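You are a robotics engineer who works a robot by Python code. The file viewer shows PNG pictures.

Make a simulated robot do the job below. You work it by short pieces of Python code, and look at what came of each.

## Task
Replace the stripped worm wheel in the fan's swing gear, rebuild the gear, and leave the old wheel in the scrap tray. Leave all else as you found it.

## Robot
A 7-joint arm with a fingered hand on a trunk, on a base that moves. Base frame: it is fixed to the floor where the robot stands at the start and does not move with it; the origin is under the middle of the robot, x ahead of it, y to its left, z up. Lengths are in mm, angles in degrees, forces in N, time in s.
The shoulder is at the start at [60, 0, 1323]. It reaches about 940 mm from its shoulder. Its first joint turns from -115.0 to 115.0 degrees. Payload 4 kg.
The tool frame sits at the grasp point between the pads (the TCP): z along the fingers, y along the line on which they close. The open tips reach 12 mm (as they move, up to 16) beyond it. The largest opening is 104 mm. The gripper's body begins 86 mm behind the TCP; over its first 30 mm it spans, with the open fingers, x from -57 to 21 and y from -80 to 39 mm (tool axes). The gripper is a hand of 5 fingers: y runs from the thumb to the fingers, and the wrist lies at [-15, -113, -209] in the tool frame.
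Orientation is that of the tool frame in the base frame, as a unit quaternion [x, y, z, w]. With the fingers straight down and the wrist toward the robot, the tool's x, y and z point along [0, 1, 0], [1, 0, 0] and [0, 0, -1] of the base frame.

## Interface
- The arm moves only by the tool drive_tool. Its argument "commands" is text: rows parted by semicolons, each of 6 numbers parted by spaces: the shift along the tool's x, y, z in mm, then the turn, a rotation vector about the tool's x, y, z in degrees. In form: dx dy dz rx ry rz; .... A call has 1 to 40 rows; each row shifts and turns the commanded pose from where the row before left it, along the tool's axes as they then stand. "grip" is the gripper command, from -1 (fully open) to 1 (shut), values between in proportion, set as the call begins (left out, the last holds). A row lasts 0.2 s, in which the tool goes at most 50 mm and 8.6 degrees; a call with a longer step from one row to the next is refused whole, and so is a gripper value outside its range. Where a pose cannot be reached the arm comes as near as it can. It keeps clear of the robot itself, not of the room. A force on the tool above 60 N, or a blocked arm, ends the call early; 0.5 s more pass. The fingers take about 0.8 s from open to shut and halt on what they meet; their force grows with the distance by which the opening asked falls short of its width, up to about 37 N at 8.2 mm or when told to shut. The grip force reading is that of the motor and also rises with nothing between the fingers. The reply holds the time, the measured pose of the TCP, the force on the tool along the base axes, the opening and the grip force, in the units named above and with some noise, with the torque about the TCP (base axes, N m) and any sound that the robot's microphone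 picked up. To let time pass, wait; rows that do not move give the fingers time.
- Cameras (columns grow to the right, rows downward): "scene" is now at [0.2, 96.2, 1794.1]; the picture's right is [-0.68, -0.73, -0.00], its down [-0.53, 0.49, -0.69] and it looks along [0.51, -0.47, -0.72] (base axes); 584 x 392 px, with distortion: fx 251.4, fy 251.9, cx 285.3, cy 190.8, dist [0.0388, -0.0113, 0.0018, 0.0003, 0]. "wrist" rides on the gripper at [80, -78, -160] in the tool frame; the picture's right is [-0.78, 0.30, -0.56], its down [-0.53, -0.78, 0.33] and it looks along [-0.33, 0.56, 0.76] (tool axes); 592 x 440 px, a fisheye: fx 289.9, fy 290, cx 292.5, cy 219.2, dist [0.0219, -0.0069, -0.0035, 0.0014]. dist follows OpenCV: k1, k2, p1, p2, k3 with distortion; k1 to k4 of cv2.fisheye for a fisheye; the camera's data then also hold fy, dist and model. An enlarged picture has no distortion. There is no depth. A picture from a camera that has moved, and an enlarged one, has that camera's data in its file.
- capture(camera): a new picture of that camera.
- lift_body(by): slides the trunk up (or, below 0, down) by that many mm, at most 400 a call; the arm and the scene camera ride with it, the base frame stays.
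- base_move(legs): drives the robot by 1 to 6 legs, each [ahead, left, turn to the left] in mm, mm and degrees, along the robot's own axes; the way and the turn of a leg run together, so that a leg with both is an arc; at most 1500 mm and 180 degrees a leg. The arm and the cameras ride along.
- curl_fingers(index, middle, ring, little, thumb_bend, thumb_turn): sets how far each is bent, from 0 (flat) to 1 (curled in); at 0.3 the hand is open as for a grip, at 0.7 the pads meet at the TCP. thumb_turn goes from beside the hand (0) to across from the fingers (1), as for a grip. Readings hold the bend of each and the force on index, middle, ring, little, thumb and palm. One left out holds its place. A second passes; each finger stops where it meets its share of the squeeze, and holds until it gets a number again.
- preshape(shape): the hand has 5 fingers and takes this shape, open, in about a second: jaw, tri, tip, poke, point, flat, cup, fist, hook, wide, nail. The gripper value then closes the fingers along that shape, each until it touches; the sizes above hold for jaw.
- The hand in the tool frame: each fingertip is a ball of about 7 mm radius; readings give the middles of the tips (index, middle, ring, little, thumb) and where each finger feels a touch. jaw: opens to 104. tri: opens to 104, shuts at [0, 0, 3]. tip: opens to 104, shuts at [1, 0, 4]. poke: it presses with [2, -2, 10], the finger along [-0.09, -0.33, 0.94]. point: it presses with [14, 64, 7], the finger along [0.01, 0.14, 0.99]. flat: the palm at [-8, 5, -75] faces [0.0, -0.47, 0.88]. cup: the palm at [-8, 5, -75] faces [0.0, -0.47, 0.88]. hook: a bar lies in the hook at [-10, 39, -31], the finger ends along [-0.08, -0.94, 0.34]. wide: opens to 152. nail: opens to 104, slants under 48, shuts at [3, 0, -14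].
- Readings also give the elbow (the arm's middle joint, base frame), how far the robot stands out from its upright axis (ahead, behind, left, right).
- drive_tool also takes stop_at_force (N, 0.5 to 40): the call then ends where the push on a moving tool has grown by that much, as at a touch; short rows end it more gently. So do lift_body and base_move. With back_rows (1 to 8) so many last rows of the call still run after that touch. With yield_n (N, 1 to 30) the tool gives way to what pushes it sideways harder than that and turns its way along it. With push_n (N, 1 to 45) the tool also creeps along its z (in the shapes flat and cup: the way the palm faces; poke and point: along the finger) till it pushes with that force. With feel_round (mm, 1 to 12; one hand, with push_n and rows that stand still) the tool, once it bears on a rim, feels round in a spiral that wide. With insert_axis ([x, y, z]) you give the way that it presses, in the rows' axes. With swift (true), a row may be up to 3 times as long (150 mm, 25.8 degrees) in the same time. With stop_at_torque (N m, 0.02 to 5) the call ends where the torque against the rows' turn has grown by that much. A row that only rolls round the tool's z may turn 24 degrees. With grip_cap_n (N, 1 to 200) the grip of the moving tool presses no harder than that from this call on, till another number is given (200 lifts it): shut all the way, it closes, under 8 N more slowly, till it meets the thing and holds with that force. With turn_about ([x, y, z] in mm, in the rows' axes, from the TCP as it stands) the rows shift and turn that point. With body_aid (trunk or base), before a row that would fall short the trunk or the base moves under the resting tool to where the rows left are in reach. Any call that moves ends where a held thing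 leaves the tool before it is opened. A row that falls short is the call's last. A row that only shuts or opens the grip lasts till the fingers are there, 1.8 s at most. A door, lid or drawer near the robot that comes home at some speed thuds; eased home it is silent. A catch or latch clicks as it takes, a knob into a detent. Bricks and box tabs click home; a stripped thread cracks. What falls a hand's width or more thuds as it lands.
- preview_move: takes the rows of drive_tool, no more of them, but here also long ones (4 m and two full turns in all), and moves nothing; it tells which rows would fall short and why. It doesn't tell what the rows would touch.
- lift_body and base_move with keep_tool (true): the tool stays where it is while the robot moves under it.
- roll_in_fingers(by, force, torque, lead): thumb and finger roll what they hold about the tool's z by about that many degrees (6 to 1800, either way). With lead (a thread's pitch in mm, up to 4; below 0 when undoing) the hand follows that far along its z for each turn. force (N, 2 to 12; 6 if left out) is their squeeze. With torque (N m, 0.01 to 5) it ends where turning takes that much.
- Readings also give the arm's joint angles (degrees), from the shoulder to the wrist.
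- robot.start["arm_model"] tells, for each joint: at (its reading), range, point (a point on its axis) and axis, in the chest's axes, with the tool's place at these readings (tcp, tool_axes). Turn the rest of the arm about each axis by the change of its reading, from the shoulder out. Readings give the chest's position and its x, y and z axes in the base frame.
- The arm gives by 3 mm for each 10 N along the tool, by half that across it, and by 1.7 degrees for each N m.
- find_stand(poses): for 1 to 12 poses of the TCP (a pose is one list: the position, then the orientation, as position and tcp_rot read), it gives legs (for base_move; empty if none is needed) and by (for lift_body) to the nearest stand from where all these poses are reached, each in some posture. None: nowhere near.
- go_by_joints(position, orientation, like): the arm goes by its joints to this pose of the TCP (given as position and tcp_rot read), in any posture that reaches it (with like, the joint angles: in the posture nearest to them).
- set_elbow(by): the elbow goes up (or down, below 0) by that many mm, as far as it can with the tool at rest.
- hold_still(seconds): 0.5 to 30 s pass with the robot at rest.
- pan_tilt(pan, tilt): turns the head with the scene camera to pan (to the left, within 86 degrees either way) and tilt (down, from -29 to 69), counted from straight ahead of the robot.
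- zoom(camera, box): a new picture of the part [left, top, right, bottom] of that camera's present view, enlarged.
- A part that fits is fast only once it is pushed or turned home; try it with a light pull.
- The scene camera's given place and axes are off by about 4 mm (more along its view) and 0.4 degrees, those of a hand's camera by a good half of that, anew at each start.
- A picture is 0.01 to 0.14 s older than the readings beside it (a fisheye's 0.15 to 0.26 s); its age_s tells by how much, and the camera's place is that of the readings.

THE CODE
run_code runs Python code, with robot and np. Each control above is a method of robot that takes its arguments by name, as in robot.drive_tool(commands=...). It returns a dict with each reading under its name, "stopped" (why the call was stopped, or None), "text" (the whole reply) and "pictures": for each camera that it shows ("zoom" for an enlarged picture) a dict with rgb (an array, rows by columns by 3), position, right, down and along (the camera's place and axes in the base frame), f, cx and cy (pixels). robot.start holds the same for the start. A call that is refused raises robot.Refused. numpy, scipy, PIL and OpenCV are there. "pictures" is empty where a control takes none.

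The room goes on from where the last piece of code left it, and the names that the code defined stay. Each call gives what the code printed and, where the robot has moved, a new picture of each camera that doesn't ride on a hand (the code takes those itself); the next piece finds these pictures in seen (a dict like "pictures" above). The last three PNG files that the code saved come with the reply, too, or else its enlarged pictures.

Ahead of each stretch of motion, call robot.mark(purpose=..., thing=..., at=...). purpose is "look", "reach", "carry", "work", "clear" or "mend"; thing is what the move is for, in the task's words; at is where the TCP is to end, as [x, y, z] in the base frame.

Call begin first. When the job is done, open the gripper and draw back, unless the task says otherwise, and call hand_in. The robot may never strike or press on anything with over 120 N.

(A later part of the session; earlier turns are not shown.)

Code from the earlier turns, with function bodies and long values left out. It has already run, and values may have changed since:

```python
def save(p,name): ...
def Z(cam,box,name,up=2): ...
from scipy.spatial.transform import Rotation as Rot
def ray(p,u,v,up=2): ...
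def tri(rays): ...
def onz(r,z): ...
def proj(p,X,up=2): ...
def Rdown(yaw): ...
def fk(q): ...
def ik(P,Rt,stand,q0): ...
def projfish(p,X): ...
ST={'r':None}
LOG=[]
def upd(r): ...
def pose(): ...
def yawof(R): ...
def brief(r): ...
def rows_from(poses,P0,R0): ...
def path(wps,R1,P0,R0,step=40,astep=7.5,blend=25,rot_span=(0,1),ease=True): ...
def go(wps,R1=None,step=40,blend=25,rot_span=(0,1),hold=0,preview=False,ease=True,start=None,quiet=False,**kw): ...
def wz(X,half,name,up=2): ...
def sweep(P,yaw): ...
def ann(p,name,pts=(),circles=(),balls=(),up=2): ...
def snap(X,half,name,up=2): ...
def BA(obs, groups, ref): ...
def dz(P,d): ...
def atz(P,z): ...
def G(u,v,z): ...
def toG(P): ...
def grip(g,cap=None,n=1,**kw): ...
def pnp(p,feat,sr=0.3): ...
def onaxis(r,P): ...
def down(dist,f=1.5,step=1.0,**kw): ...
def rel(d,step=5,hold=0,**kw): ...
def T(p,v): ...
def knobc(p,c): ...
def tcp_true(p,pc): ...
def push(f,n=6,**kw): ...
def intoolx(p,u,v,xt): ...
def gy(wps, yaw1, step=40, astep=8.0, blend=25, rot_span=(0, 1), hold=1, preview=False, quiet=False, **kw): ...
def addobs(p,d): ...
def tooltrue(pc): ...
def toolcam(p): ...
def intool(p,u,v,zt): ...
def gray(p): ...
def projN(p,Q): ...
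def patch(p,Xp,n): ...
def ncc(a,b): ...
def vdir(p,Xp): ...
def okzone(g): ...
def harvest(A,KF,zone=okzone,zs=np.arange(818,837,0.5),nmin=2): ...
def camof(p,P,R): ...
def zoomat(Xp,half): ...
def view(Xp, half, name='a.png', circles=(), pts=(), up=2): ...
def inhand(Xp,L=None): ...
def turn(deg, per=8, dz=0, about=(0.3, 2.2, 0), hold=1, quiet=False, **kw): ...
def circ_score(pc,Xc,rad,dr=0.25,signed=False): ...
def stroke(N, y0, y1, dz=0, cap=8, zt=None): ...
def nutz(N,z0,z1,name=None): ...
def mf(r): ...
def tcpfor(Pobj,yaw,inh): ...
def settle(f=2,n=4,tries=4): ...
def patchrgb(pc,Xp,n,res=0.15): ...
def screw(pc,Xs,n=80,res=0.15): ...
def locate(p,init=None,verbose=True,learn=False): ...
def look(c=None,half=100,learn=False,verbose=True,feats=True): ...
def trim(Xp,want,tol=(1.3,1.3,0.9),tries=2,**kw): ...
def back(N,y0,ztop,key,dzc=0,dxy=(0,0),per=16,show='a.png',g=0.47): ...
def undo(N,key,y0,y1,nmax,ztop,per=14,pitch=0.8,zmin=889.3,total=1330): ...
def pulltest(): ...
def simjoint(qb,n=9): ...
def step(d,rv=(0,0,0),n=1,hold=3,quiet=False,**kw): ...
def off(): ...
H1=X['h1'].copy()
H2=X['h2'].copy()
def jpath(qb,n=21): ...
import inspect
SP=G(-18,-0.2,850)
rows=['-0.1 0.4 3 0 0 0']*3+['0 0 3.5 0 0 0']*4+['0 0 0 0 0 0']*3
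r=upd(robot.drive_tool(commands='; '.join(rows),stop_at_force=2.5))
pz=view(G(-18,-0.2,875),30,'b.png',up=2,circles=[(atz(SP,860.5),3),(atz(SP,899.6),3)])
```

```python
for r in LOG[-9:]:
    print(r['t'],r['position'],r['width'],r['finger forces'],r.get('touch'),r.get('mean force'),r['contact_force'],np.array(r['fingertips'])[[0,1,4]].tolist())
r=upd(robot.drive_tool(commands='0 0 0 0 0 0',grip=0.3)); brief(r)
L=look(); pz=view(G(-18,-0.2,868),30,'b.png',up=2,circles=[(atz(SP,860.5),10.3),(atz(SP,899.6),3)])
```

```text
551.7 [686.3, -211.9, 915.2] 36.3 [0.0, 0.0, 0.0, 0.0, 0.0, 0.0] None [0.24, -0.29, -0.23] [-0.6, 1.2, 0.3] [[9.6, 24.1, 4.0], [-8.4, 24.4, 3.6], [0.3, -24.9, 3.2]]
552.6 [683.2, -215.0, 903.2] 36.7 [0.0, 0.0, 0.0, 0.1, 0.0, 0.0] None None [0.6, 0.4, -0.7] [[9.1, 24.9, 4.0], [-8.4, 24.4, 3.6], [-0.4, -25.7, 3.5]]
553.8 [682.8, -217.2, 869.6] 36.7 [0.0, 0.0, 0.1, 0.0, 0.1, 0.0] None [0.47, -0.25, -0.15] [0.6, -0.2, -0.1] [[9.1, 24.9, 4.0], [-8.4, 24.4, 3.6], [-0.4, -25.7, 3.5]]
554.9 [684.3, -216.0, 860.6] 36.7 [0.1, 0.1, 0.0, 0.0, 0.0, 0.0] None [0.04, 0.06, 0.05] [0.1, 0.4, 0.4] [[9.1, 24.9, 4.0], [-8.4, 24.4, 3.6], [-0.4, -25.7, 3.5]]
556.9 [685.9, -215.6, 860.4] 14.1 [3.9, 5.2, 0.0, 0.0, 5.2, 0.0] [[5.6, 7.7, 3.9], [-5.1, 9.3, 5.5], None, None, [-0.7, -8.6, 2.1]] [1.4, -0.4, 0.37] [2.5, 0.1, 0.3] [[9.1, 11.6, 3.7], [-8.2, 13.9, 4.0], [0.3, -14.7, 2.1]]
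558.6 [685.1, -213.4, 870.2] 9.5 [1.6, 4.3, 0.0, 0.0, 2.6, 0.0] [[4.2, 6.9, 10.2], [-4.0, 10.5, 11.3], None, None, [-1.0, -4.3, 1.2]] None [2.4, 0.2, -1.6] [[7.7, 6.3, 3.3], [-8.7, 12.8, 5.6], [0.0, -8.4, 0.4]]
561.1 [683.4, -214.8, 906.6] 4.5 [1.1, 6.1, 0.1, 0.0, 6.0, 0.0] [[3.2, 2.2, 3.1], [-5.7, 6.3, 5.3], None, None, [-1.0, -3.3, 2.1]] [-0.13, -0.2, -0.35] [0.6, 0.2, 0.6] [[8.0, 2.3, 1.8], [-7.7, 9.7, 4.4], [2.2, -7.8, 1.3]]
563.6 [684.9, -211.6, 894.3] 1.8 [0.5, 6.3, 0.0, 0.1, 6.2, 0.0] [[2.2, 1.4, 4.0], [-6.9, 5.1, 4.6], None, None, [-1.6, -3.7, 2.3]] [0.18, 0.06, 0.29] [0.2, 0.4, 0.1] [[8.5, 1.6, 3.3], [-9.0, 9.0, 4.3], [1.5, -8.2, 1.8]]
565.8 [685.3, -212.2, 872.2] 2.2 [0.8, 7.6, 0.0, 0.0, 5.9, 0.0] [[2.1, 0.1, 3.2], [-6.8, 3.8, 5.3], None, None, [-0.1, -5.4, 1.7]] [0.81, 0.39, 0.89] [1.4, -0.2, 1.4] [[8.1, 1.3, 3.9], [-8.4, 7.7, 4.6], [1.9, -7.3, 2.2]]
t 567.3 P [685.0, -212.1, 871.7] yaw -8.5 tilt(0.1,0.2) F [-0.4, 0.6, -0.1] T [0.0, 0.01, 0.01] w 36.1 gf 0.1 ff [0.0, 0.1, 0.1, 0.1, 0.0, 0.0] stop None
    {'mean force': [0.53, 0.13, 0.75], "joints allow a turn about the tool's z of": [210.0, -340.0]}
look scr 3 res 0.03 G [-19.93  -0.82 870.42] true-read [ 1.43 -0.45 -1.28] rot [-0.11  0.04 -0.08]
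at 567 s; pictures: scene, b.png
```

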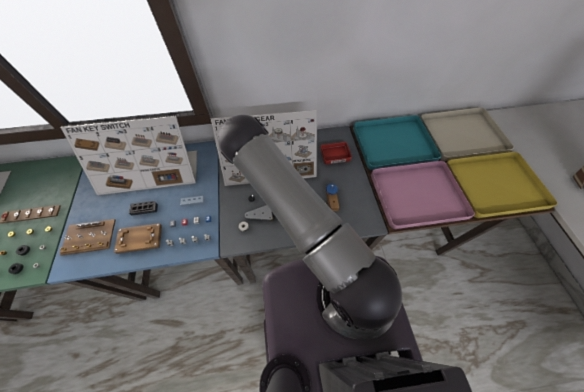

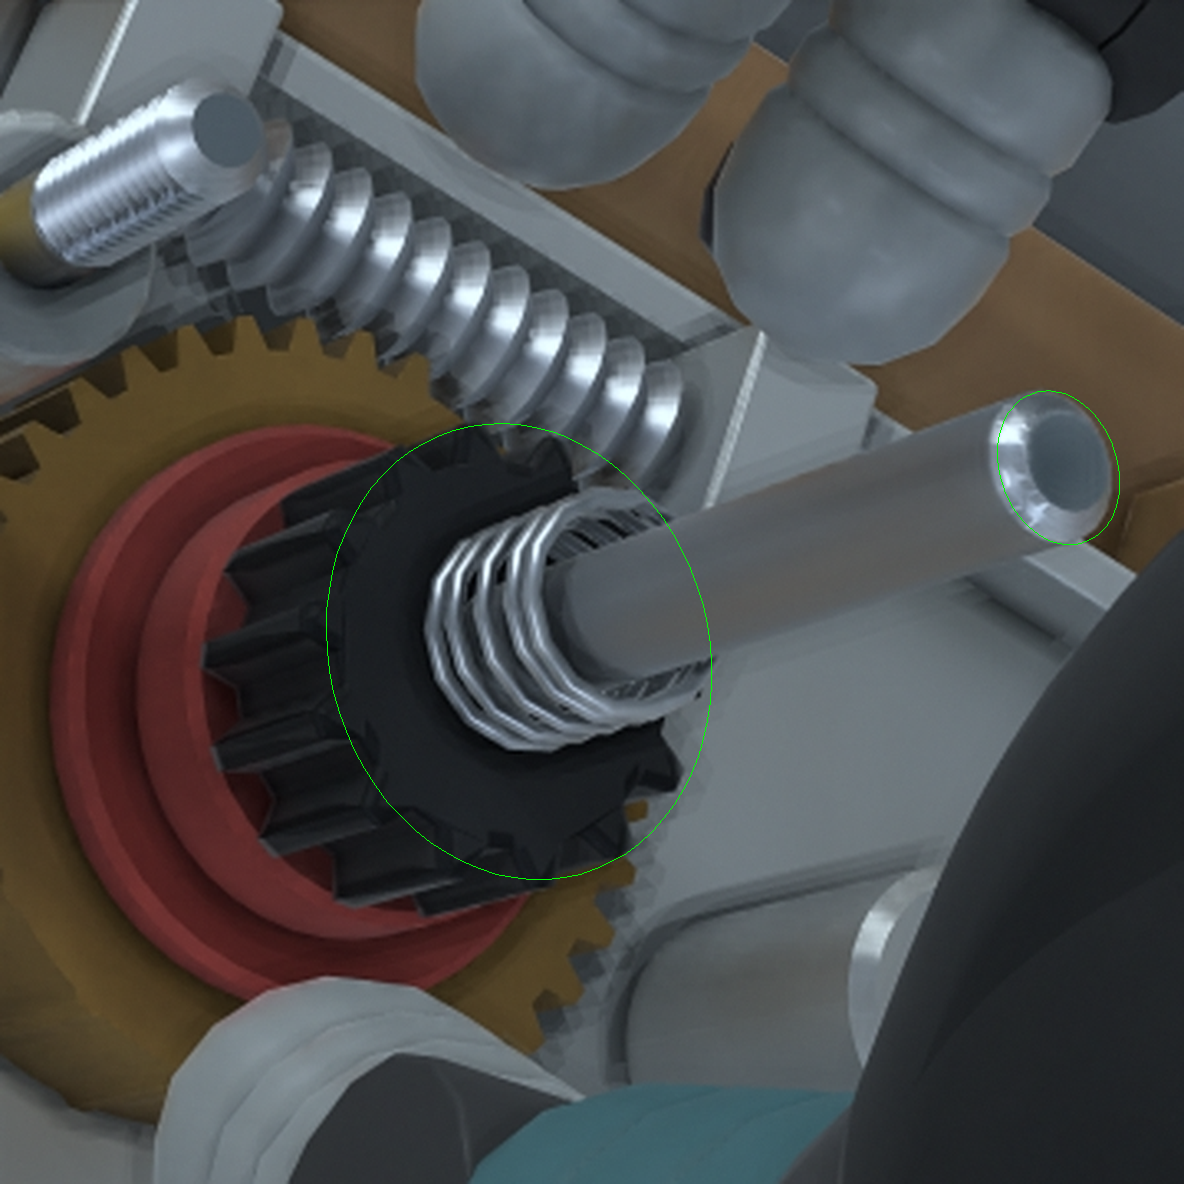

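```python
def tilted(yaw,ax=-3.6): return Rdown(yaw)*Rot.from_rotvec([np.radians(ax),0,0])
def goto_true(Pt,Rt,n=3,hold=3,quiet=False,**kw):
    # relative move from the last look's true pose
    L=ST['L']; ps=[]
    rv=(L['Rt'].inv()*Rt).as_rotvec()
    for i in range(1,n+1):
        s=i/n; s=0.4*s+0.6*(3*s*s-2*s**3)
        ps.append((L['Pt']+(np.array(Pt)-L['Pt'])*s,L['Rt']*Rot.from_rotvec(rv*s)))
    ps+=[ps[-1]]*hold
    r=upd(robot.drive_tool(commands=rows_from(ps,L['Pt'],L['Rt']),**kw))
    if not quiet: brief(r)
    return r
robot.mark(purpose='mend',thing='spindle pinion',at=list(G(-18.5,-0.9,858.5)))
goto_true(G(-18.5,-0.9,857.6),tilted(-8.6),n=3)
L=look(); print(inhand(atz(SP,854.5)))
pz=view(G(-18,-0.2,868),40,'b.png',up=2,circles=[(atz(SP,860.5),10.3),(atz(SP,899.6),3)])
```

```text
t 568.6 P [684.3, -213.9, 859.1] yaw -8.5 tilt(3.6,-0.3) F [0.4, 0.0, -0.2] T [0.0, 0.0, -0.05] w 36.1 gf 0.0 ff [0.0, 0.0, 0.0, 0.1, 0.0, 0.0] stop None
    {'mean force': [0.02, 0.17, 0.05], "joints allow a turn about the tool's z of": [50.0, -190.0]}
look scr 3 res 0.05 G [-18.2   -1.56 857.44] true-read [ 1.14 -0.25 -1.66] rot [-0.18  0.05 -0.06]
[-0.2   1.18  3.02]
at 569 s; pictures: scene, b.png
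```

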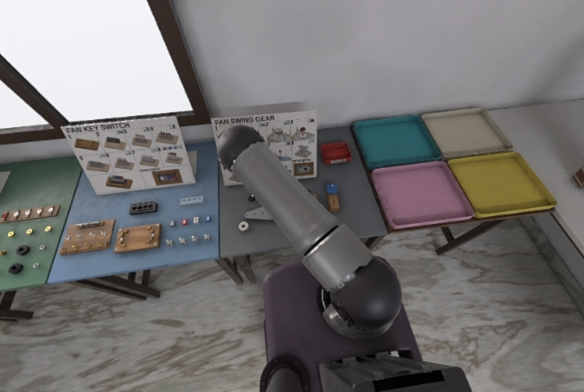

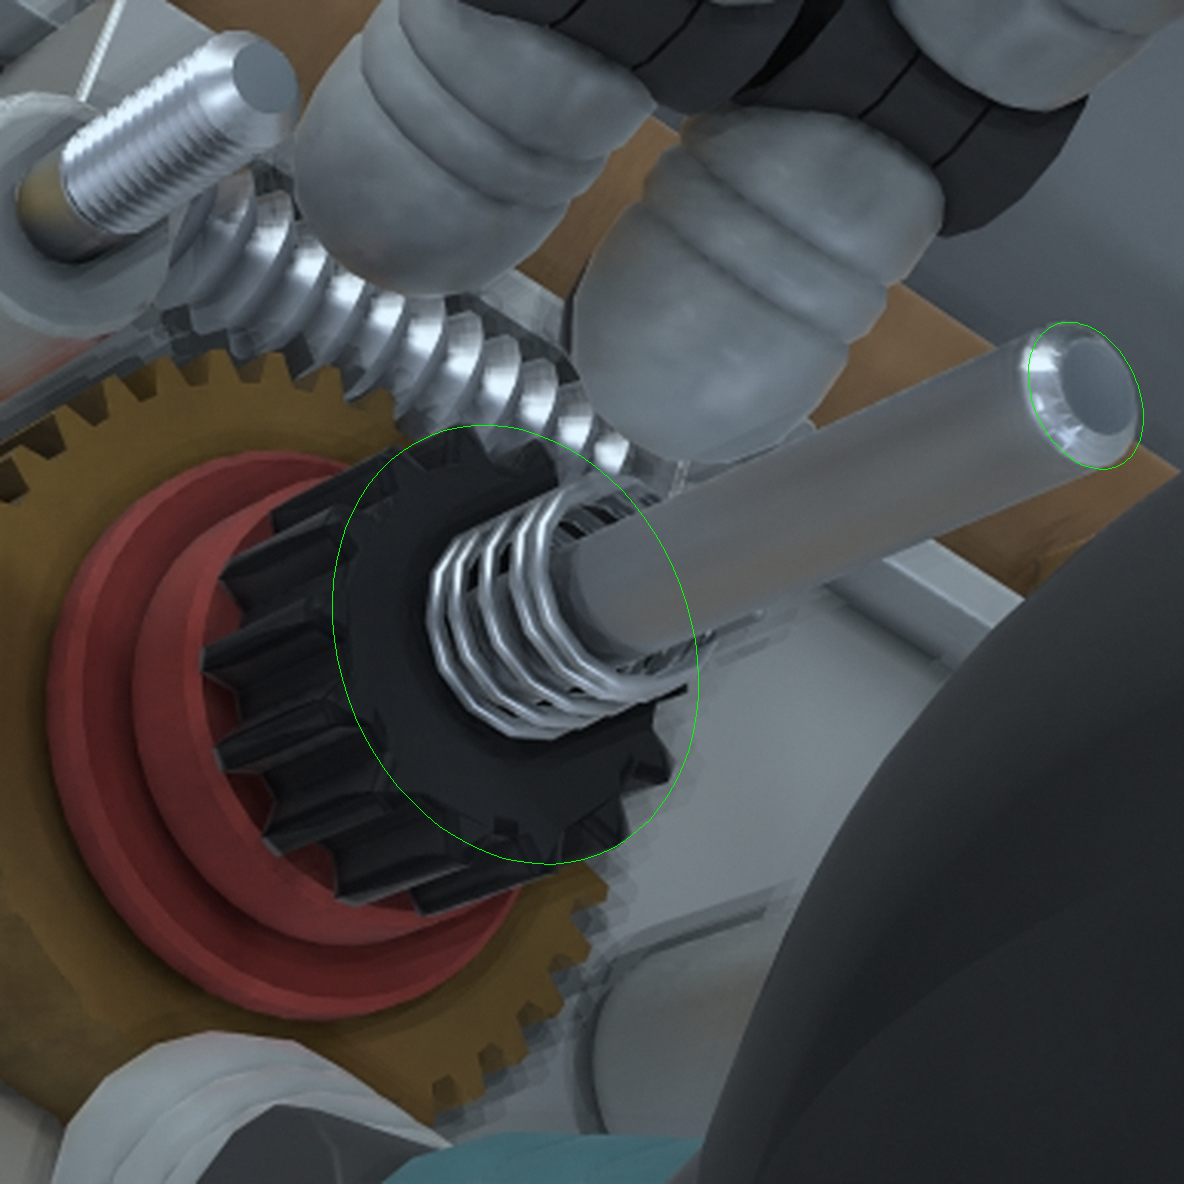

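```python
r=upd(robot.drive_tool(commands='0.2 0.7 0 0 0 0; 0 0 0 0 0 0',grip=1,grip_cap_n=8))
r=step([0,0,0],hold=4)
print(np.array(r['fingertips'])[[0,1,4]])
L=look(); print(inhand(atz(SP,854.5)))
pz=view(G(-18,-0.2,868),40,'b.png',up=2,circles=[(atz(SP,860.5),10.3),(atz(SP,899.6),3)])
```

```text
t 571.8 P [685.3, -215.2, 859.0] yaw -8.5 tilt(3.6,-0.3) F [1.1, -0.8, -0.7] T [0.02, -0.01, -0.01] w 12.5 gf 5.9 ff [2.6, 3.6, 0.1, 0.0, 4.6, 0.0] stop None
    {'mean force': [1.2, -0.1, 0.24], 'touch': [[5.4, 7.4, 3.4], [-6.3, 10.1, 4.2], None, None, [0.3, -8.6, 3.1]], "joints allow a turn about the tool's z of": [50.0, -190.0]}
[[  9.2  11.4   4.4]
 [ -8.3  13.3   3.5]
 [ -0.1 -14.8   2.4]]
look scr 3 res 0.03 G [-18.27  -0.72 857.34] true-read [ 0.97  1.   -1.66] rot [-0.12  0.05 -0.03]
[-0.28  0.35  2.87]
at 572 s; pictures: scene, b.png
```

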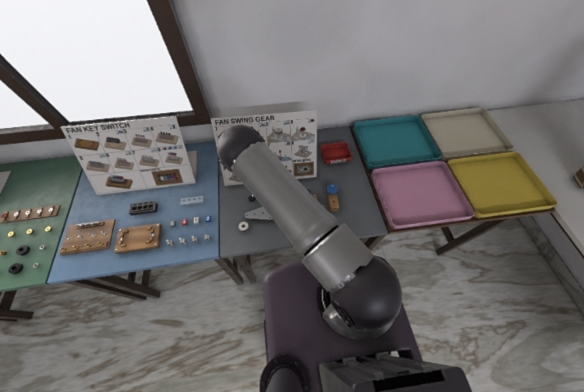

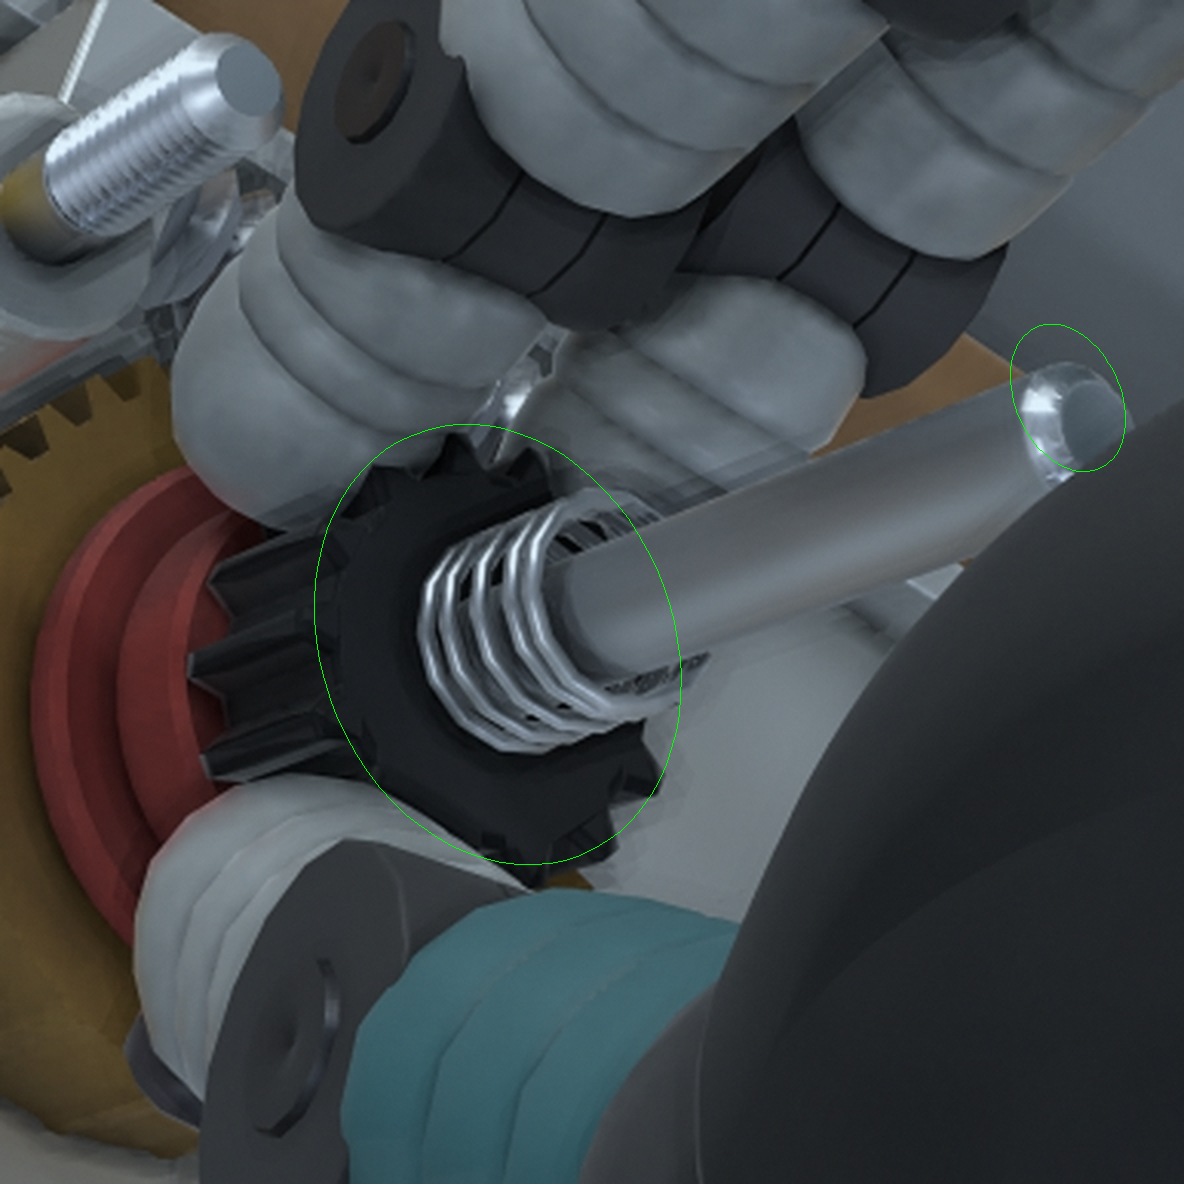

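```python
r=step([0.3,1.3,-0.1],n=1,hold=4)
print(np.array(r['fingertips'])[[0,1,4]])
L=look(); print(inhand(atz(SP,854.5)))
pz=view(G(-18,-0.2,868),40,'b.png',up=2,circles=[(atz(SP,860.5),10.3),(atz(SP,899.6),3)])
```

```text
t 573.0 P [685.6, -214.9, 859.5] yaw -8.5 tilt(3.6,-0.3) F [-0.7, -0.9, -0.3] T [0.02, 0.0, -0.01] w 12.6 gf 5.3 ff [2.9, 3.1, 0.0, 0.1, 5.6, 0.0] stop None
    {'mean force': [0.18, 0.03, 0.14], 'touch': [[5.6, 5.7, 4.7], [-6.2, 9.1, 2.9], None, None, [0.2, -8.6, 2.9]], "joints allow a turn about the tool's z of": [50.0, -190.0]}
[[  8.8   9.9   3.7]
 [ -9.   12.8   4.7]
 [  1.4 -14.5   2.7]]
look scr 3 res 0.04 G [-18.09   0.32 857.8 ] true-read [ 1.68  0.36 -1.7 ] rot [-0.17  0.09 -0.05]
[-0.09 -0.72  3.26]
at 573 s; pictures: scene, b.png
```

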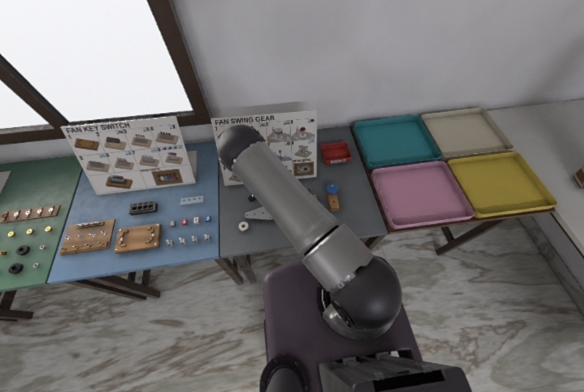

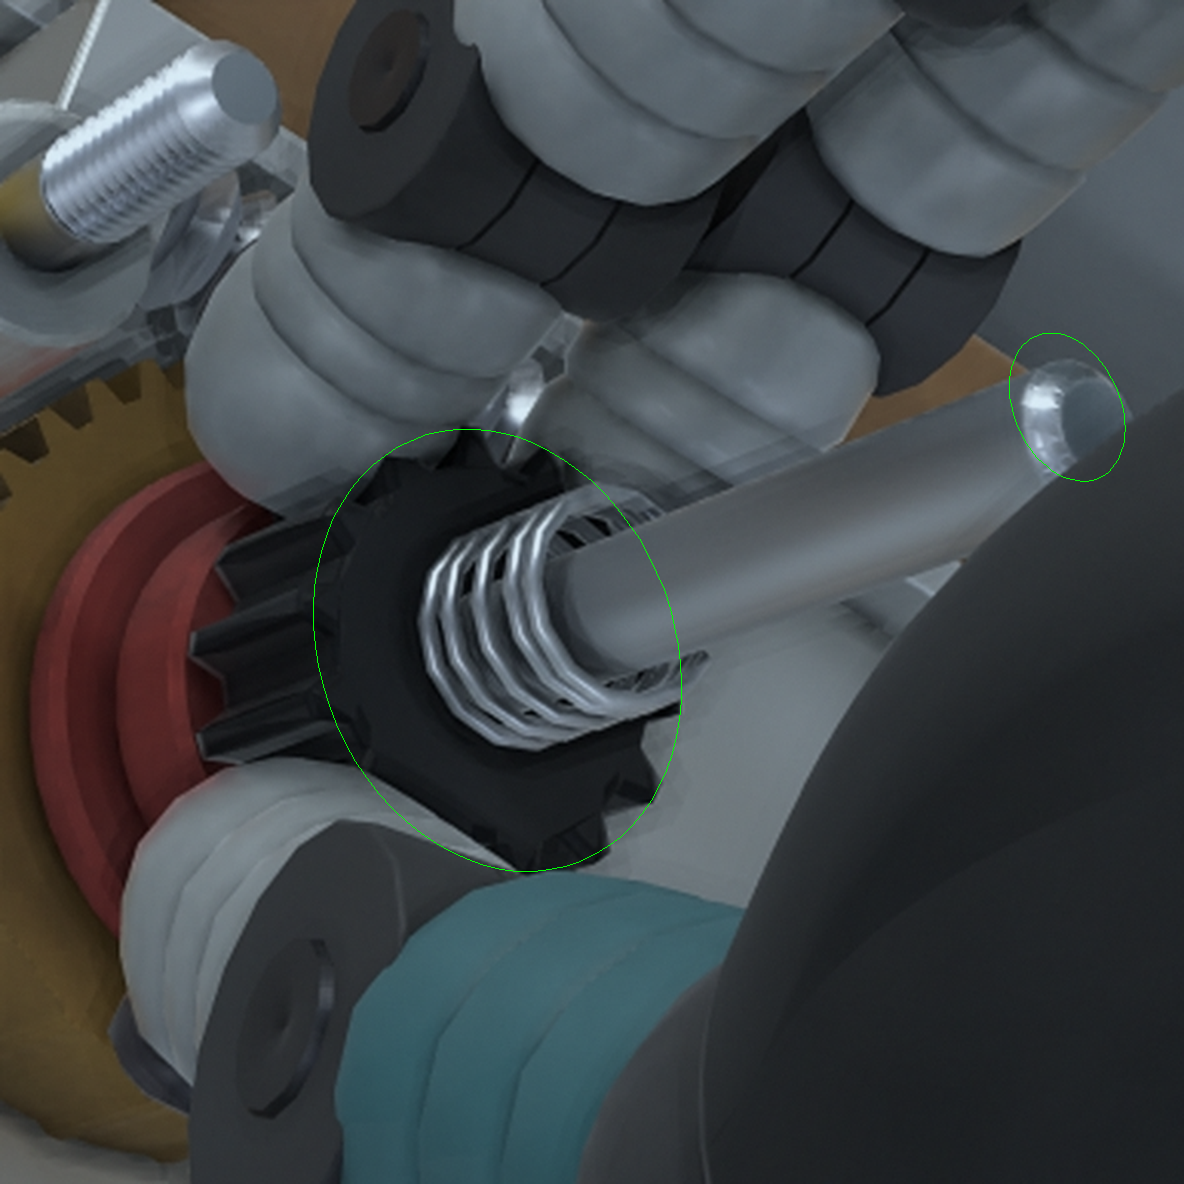

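```python
robot.mark(purpose='carry',thing='spindle with spring',at=list(np.array(ST['r']['position'])+[0,0,5]))
def wstep(d,n=1,hold=3,quiet=False,**kw):
    P,R=pose(); return step(R.inv().apply(d),n=n,hold=hold,quiet=quiet,**kw)
def dG(u,v,z): return G(u,v,z)-G(0,0,0)
r=wstep(dG(0,0.3,5),n=3)
print(np.array(r['fingertips'])[[0,1,4]])
L=look(); print(inhand(atz(SP,854.5)))
pz=view(G(-18,-0.2,873),40,'b.png',up=2,circles=[(atz(SP,865.5),10.3),(atz(SP,904.6),3)])
```

```text
t 574.3 P [686.3, -215.1, 863.2] yaw -8.5 tilt(3.5,-0.4) F [-0.4, -0.4, 0.2] T [0.0, -0.02, 0.0] w 12.4 gf 5.7 ff [2.4, 2.6, 0.0, 0.0, 4.9, 0.1] stop None
    {'mean force': [-0.1, 0.07, -0.09], 'touch': [[6.1, 7.5, 4.1], [-7.2, 9.2, 3.7], None, None, [0.8, -8.9, 2.9]], "joints allow a turn about the tool's z of": [50.0, -200.0]}
[[  8.5  10.8   4.5]
 [ -9.1  13.5   4.1]
 [  1.4 -14.5   2.7]]
look scr 3 res 0.02 G [-18.01   0.44 862.75] true-read [ 1.09  0.47 -0.45] rot [-0.07  0.01 -0.05]
[-0.02 -1.15  8.2 ]
at 574 s; pictures: scene, b.png
```

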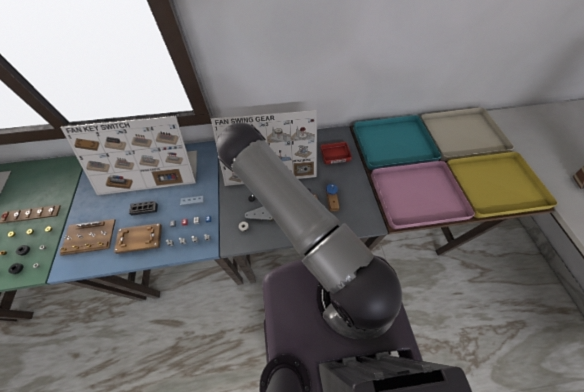

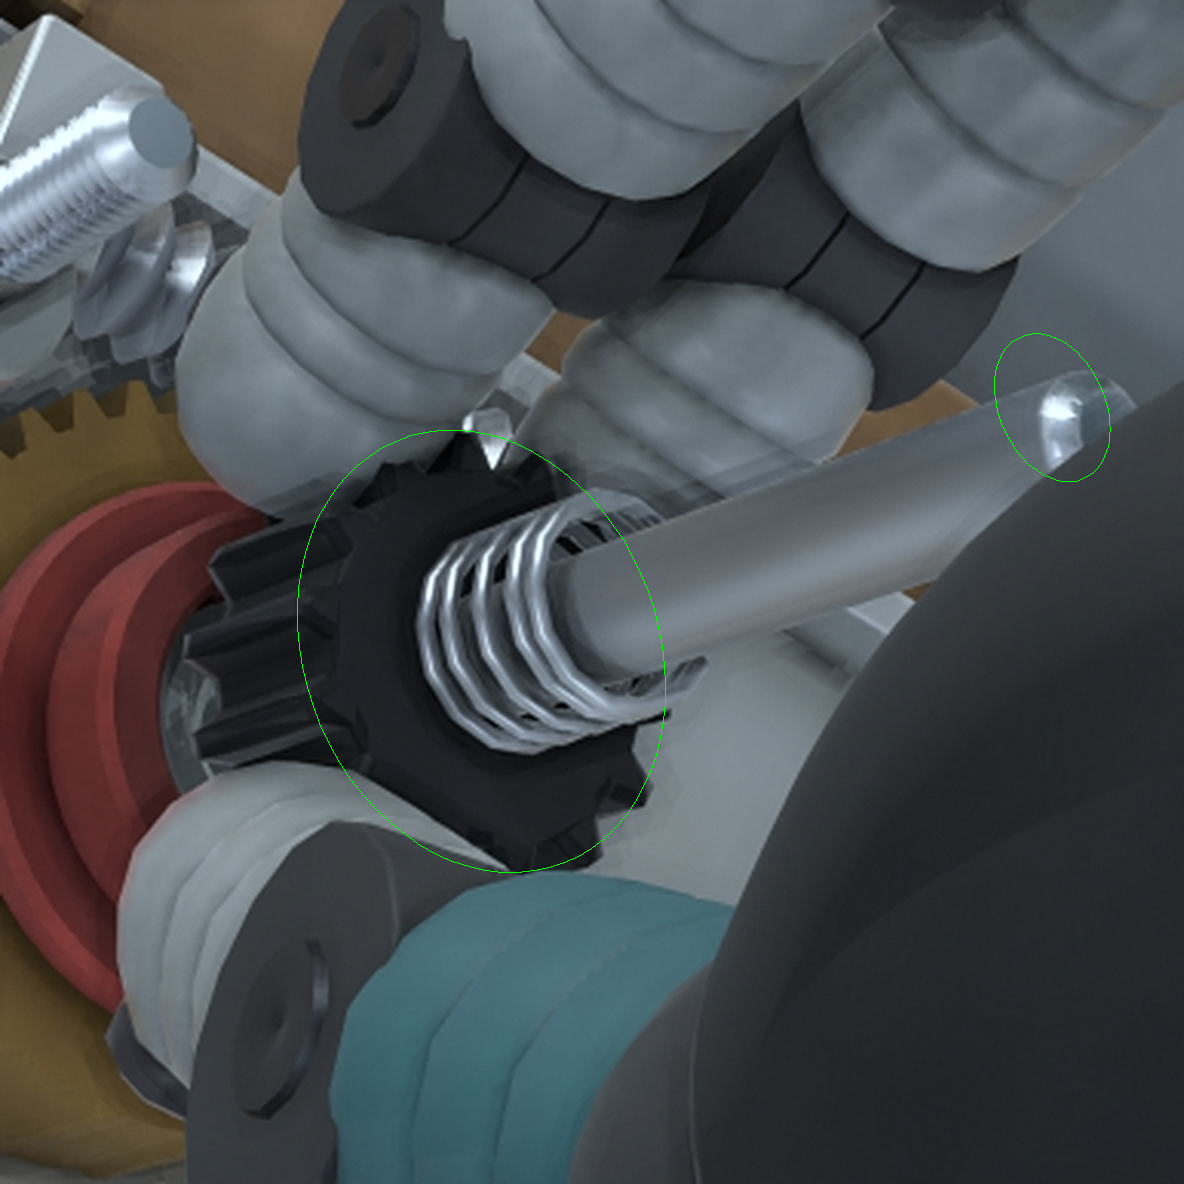

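```python
robot.mark(purpose='carry',thing='spindle with spring',at=list(np.array(ST['r']['position'])+[0,0,25]))
r=wstep(dG(-0.3,0,25),n=7,stop_at_force=3)
print(np.array(r['fingertips'])[[0,1,4]])
L=look(); print(inhand(atz(SP,854.5)))
pz=view(G(-18,-0.2,893),42,'b.png',up=2,circles=[(atz(SP,890.5),10.3),(atz(SP,929.6),3)])
```

```text
t 576.5 P [687.3, -214.9, 889.1] yaw -8.4 tilt(3.6,-0.3) F [-0.1, 0.0, 0.0] T [0.01, 0.03, -0.01] w 13.7 gf 6.9 ff [2.9, 3.6, 0.1, 0.0, 5.9, 0.0] stop None
    {'mean force': [0.07, 0.04, -0.26], 'touch': [[5.4, 6.7, 4.7], [-6.5, 8.3, 3.6], None, None, [0.8, -9.1, 2.8]], "joints allow a turn about the tool's z of": [220.0, -300.0]}
[[  9.    9.9   3.5]
 [ -9.1  13.5   4.1]
 [ -0.2 -15.3   2.3]]
look scr 3 res 0.03 G [-19.22   1.08 888.16] true-read [ 0.9   1.37 -0.94] rot [-0.12  0.09 -0.1 ]
[-1.25 -3.38 33.52]
at 577 s; pictures: scene, b.png
```

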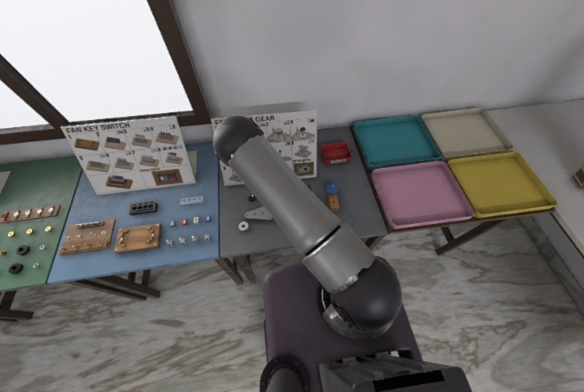

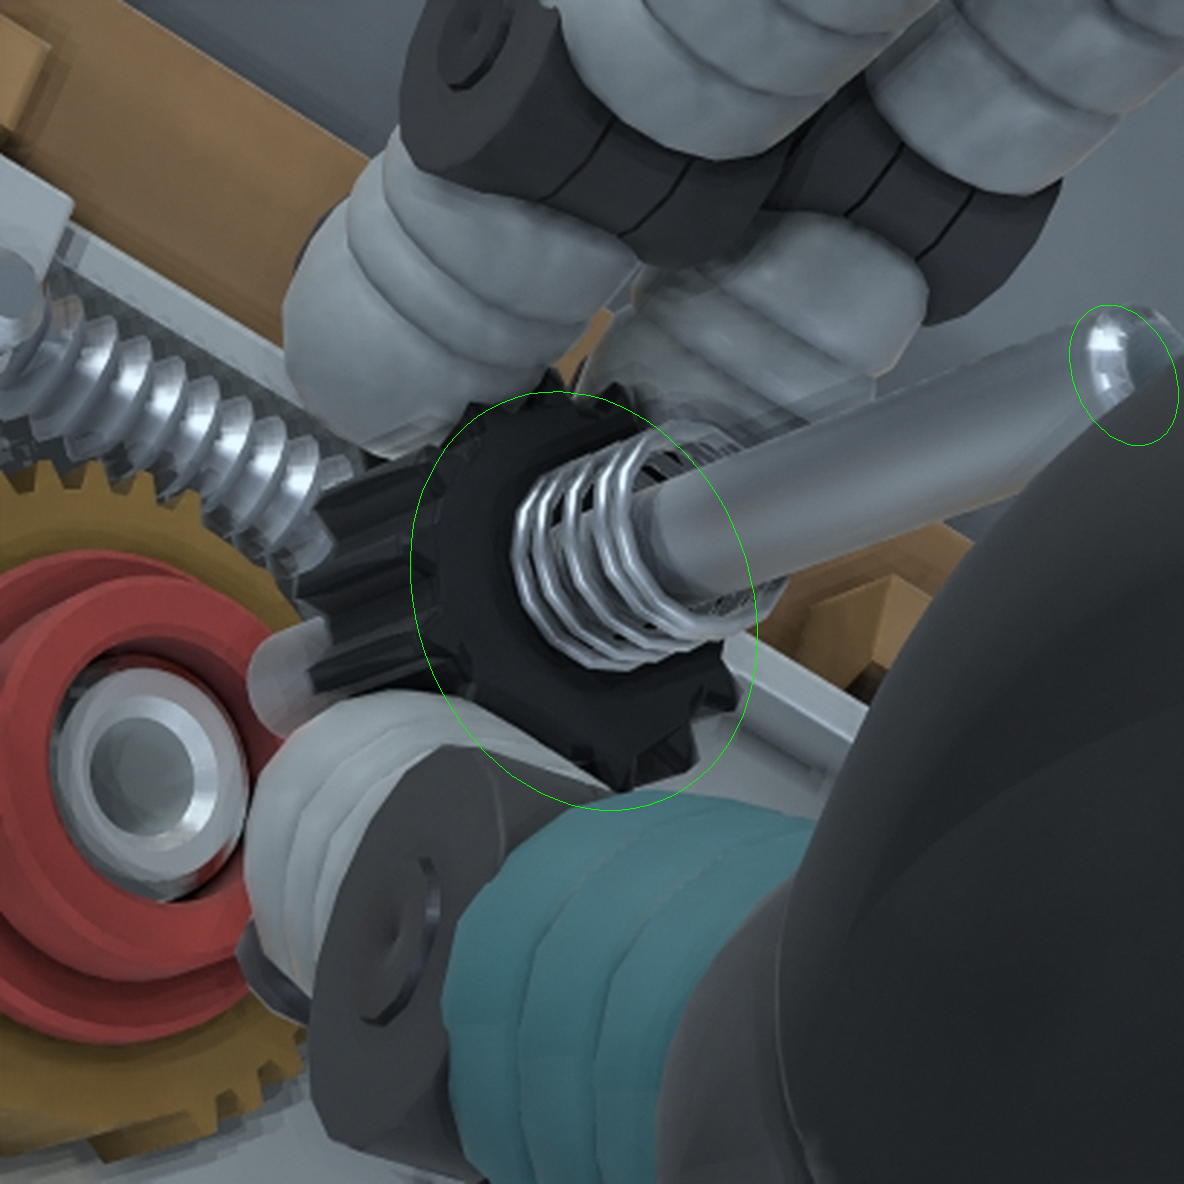

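```python
c=pz['c']
print(ST['r']['fingertips'],ST['r']['joint angles'])
for z in range(862,876,2):
    Xp=onz(ray(c,300,683),z); print('stub',z,toG(Xp).round(1),inhand(Xp).round(1))
for z in range(926,936,2):
    Xp=onz(ray(c,1150,362),z); print('top',z,toG(Xp).round(1),inhand(Xp).round(1))
for z in range(889,895,1):
    Xp=onz(ray(c,592,570),z); print('pin',z,toG(Xp).round(1),inhand(Xp).round(1))
for z in range(845,852,1):
    Xp=onz(ray(c,153,780),z); print('boss',z,toG(Xp).round(1))
print(toG(H1),toG(H2))
for r in LOG[-40:]:
    if 536<r['t']<553: print(r['t'],toG(np.array(r['position'])),round(yawof(Rot.from_quat(r['tcp_rot']))),r['joint angles'])
pz2=view(atz(SP,852),22,'b.png',up=2,circles=[(atz(SP,848),6),(atz(SP,848),4.4),(atz(SP,847),3.4),(atz(SP,850),7.3),(atz(SP,850),10.5)])
```

```text
[[9.0, 9.9, 3.5], [-9.1, 13.5, 4.1], [-25.1, -3.5, -64.5], [-37.0, -5.7, -70.0], [-0.2, -15.3, 2.3]] [-32.8, 77.1, -24.9, 117.6, -3.7, -49.3, 37.8]
stub 862 [-18.1   2.1 862. ] [-1.1 -0.7 26.2]
stub 864 [-19.    1.1 864. ] [-0.2 -1.5 24.1]
stub 866 [-19.9   0.1 866. ] [ 0.7 -2.3 22.1]
stub 868 [-20.9  -0.8 868. ] [ 1.6 -3.2 20. ]
stub 870 [-21.8  -1.8 870. ] [ 2.5 -4.  17.9]
stub 872 [-22.7  -2.8 872. ] [ 3.4 -4.9 15.9]
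stub 874 [-23.6  -3.7 874. ] [ 4.3 -5.7 13.8]
top 926 [-14.2   3.8 926. ] [ -5.    5.1 -37.6]
top 928 [-15.7   2.3 928. ] [ -3.5   3.7 -39.7]
top 930 [-17.2   0.8 930. ] [ -2.    2.3 -41.8]
top 932 [-18.6  -0.7 932. ] [ -0.5   0.9 -43.9]
top 934 [-20.1  -2.3 934. ] [  0.9  -0.5 -46. ]
pin 889 [-17.4   2.  889. ] [-1.8  1.  -0.8]
pin 890 [-18.    1.5 890. ] [-1.2  0.5 -1.8]
pin 891 [-18.5   0.9 891. ] [-0.7 -0.  -2.8]
pin 892 [-19.1   0.3 892. ] [-0.2 -0.5 -3.9]
pin 893 [-19.6  -0.2 893. ] [ 0.4 -1.  -4.9]
pin 894 [-20.1  -0.8 894. ] [ 0.9 -1.5 -5.9]
boss 845 [-17.1   0.5 845. ]
boss 846 [-17.5   0.1 846. ]
boss 847 [-18.   -0.4 847. ]
boss 848 [-18.4  -0.8 848. ]
boss 849 [-18.8  -1.2 849. ]
boss 850 [-19.2  -1.7 850. ]
boss 851 [-19.7  -2.1 851. ]
[149.24   7.69 827.89] [153.94  67.51 827.88]
538.2 [153.5   67.54 885.8 ] -85 [-39.4, 96.0, -56.6, 91.8, 69.4, 24.4, 42.5]
539.5 [153.99  68.32 860.9 ] -85 [-38.7, 99.8, -55.9, 88.5, 70.3, 23.8, 44.6]
544.0 [152.83  67.95 836.9 ] -85 [-38.1, 102.8, -55.1, 85.5, 69.9, 23.2, 47.4]
544.5 [152.83  67.95 837.  ] -85 [-38.2, 102.8, -55.1, 85.5, 69.9, 23.2, 47.4]
546.0 [152.83  67.95 836.8 ] -85 [-38.2, 102.9, -55.1, 85.5, 69.9, 23.2, 47.4]
547.5 [152.71  66.72 957.8 ] -85 [-41.0, 87.6, -60.3, 98.0, 66.3, 27.1, 38.7]
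550.1 [-17.99  -1.97 965.4 ] -9 [-31.7, 60.9, -27.0, 124.4, -13.7, -38.6, 38.3]
551.7 [-20.55  -1.04 915.2 ] -9 [-31.2, 70.3, -25.1, 119.5, -9.8, -42.8, 38.6]
552.6 [-17.03  -3.65 903.2 ] -9 [-30.6, 72.7, -24.6, 118.6, -9.0, -44.3, 38.3]
at 577 s; pictures: b.png
```

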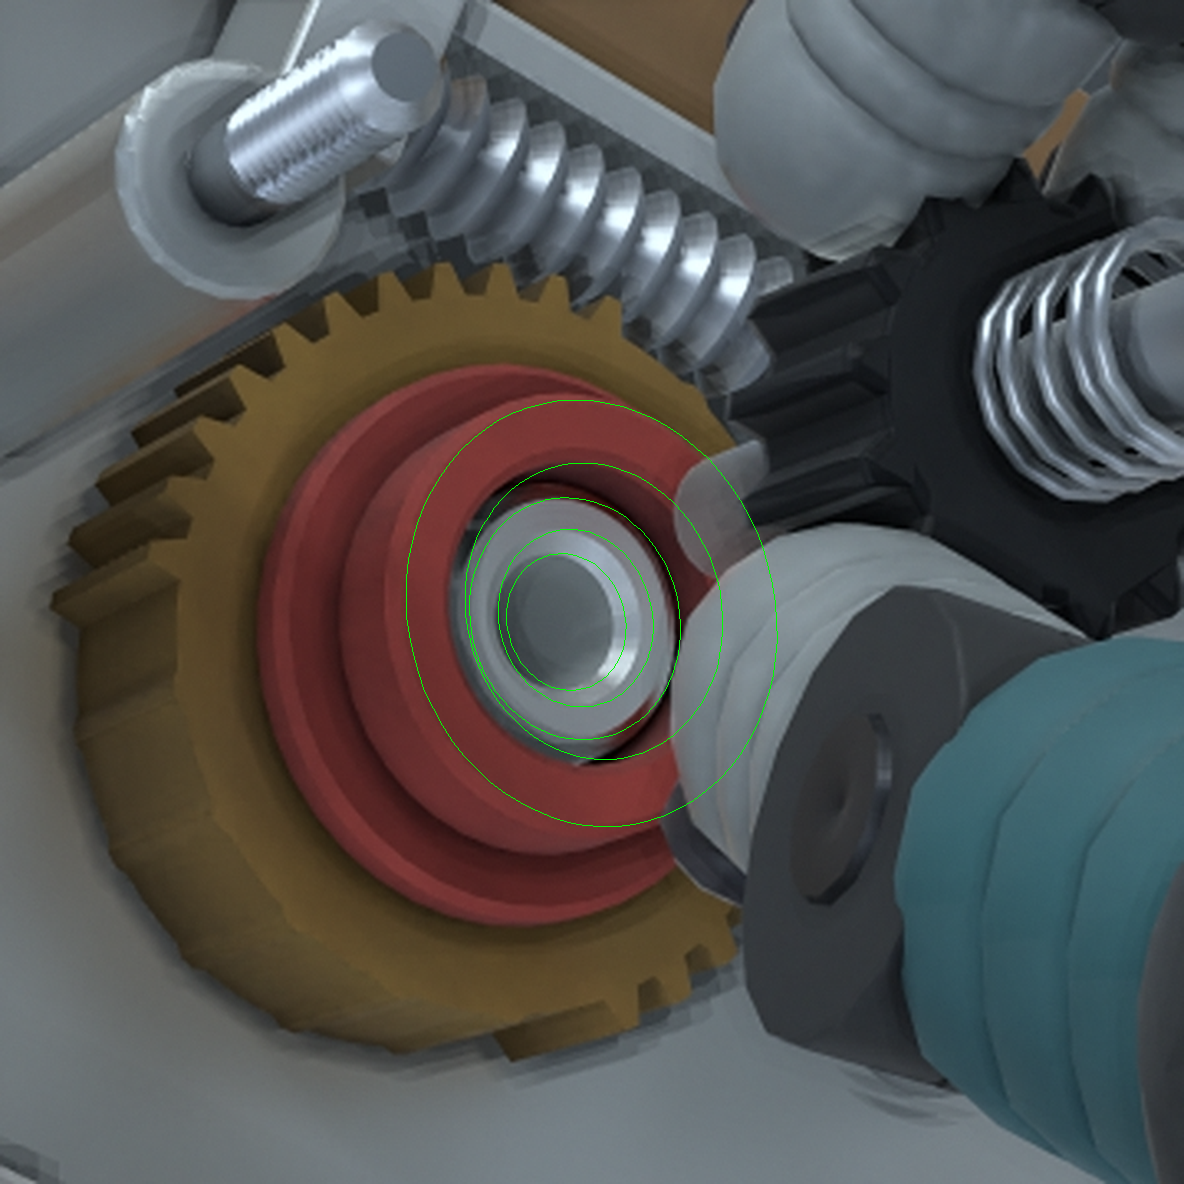

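```python
src=inspect.getsource(gy)
src=src.replace("preview=False,quiet=False,**kw","preview=False,quiet=False,ax=0,ay=0,**kw").replace("Rot.from_rotvec(tilt*(1-s)))","Rot.from_rotvec(tilt*(1-s)+np.radians([ax,ay,0])*s))").replace("ST['R']=Rdown(yaw1)","ST['R']=Rdown(yaw1)*Rot.from_rotvec(np.radians([ax,ay,0]))")
exec(src)
STUB=np.array([0,-1.7,23.7])
Rh=tilted(75); Ph=atz(H1,842)-Rh.apply(STUB); print(Ph,toG(Ph))
P,R=pose()
wps=[atz(P,932),atz(Ph,932),Ph]
gy(wps,75,ax=-3.6,rot_span=(0.12,0.9),preview=True,blend=35)
```

```text
[ 669.8  -380.91  865.76] [149.04   7.72 865.76]
19 every row is in reach
fingertips at the last pose, as now bent (base frame): [[663.0, -368.0, 863.0], [681.0, -369.0, 863.0], [691.0, -394.0, 931.0], [702.0, -400.0, 936.0], [665.0, -394.0, 863.0]]
at 577 s; pictures: scene
```

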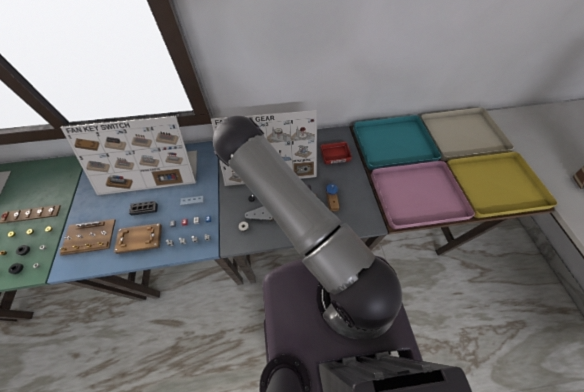

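```python
robot.mark(purpose='carry',thing='spindle with spring',at=list(Ph))
r=gy(wps,75,ax=-3.6,rot_span=(0.12,0.9),blend=35,hold=3,astep=7)
print(r['joint angles'])
L=look(); print(inhand(H1), toG(L['Pt']+L['Rt'].apply(STUB)))
pz=view(L['Pt']+[0,0,-5],50,'b.png',up=2,circles=[(H1,4),(L['Pt']+L['Rt'].apply(STUB),3)])
```

```text
t 581.9 P [669.1, -380.1, 866.3] yaw 74.8 tilt(0.6,3.5) F [0.5, -0.4, 0.8] T [0.03, -0.03, 0.0] w 13.4 gf 8.0 ff [3.2, 5.0, 0.1, 0.1, 7.1, 0.0] stop None
    {'mean force': [0.03, 0.13, -0.27], 'touch': [[4.8, 5.6, 3.4], [-7.3, 9.1, 3.3], None, None, [0.5, -8.8, 3.3]], "joints allow a turn about the tool's z of": [310.0, -190.0]}
[-0.3, 93.8, -48.5, 77.2, -83.3, -87.6, 15.3]
look scr 2 res 0.0 G [147.53   8.38 865.83] true-read [ 1.57  0.58 -0.47] rot [-0.04 -0.   -0.07]
[ 0.25 -4.09 37.76] [147.76   8.21 842.07]
at 582 s; pictures: scene, b.png
```

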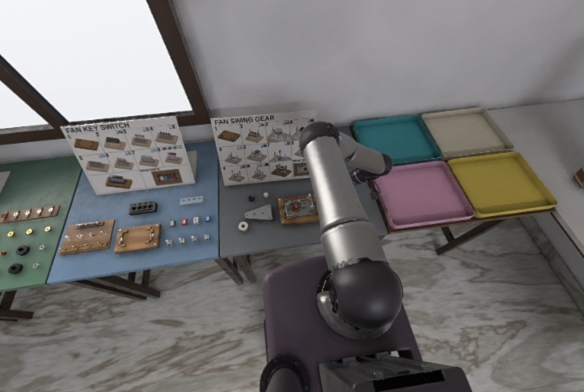

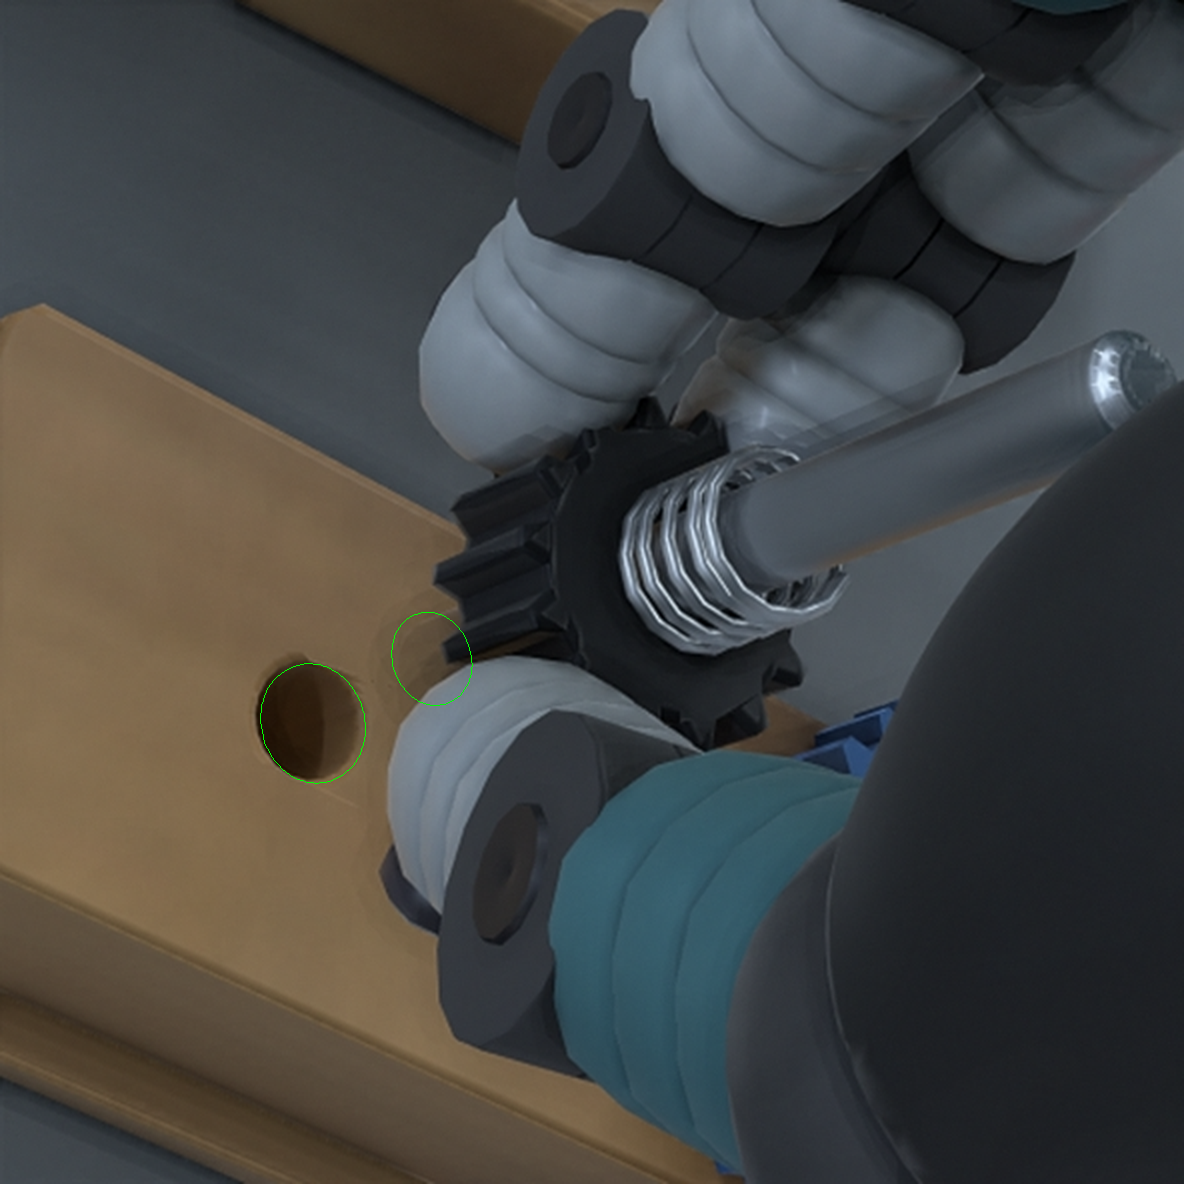

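```python
c=pz['c']
for nm,uv,zt in [('top',(1137,378),-42.2),('pin',(672,566),-3),('stub',(413,662),23.7)]:
    Xt=intool(pz,uv[0],uv[1],zt); print(nm,Xt.round(1),toG(L['Pt']+L['Rt'].apply(Xt)).round(1))
print('hole',toG(onz(ray(c,309,718),827.9)))
pz2=view(L['Pt']+L['Rt'].apply(STUB),18,'b.png',up=2,circles=[(L['Pt']+L['Rt'].apply(STUB),3)])
ps=robot.capture(camera='scene')['pictures']['scene']; u,v=proj(ps,atz(H1,850),1)
psz=Z('scene',[int(u-25),int(v-17),int(u+25),int(v+17)],'c.png',up=2)
```

```text
top [ -1.3   2.6 -42.2] [147.7   9.9 908.1]
pin [-0.4 -0.3 -3. ] [148.1   8.7 868.8]
stub [ 1.2 -2.5 23.7] [148.5   6.9 842. ]
hole [149.05   7.26 827.9 ]
at 582 s; pictures: b.png, c.png
```

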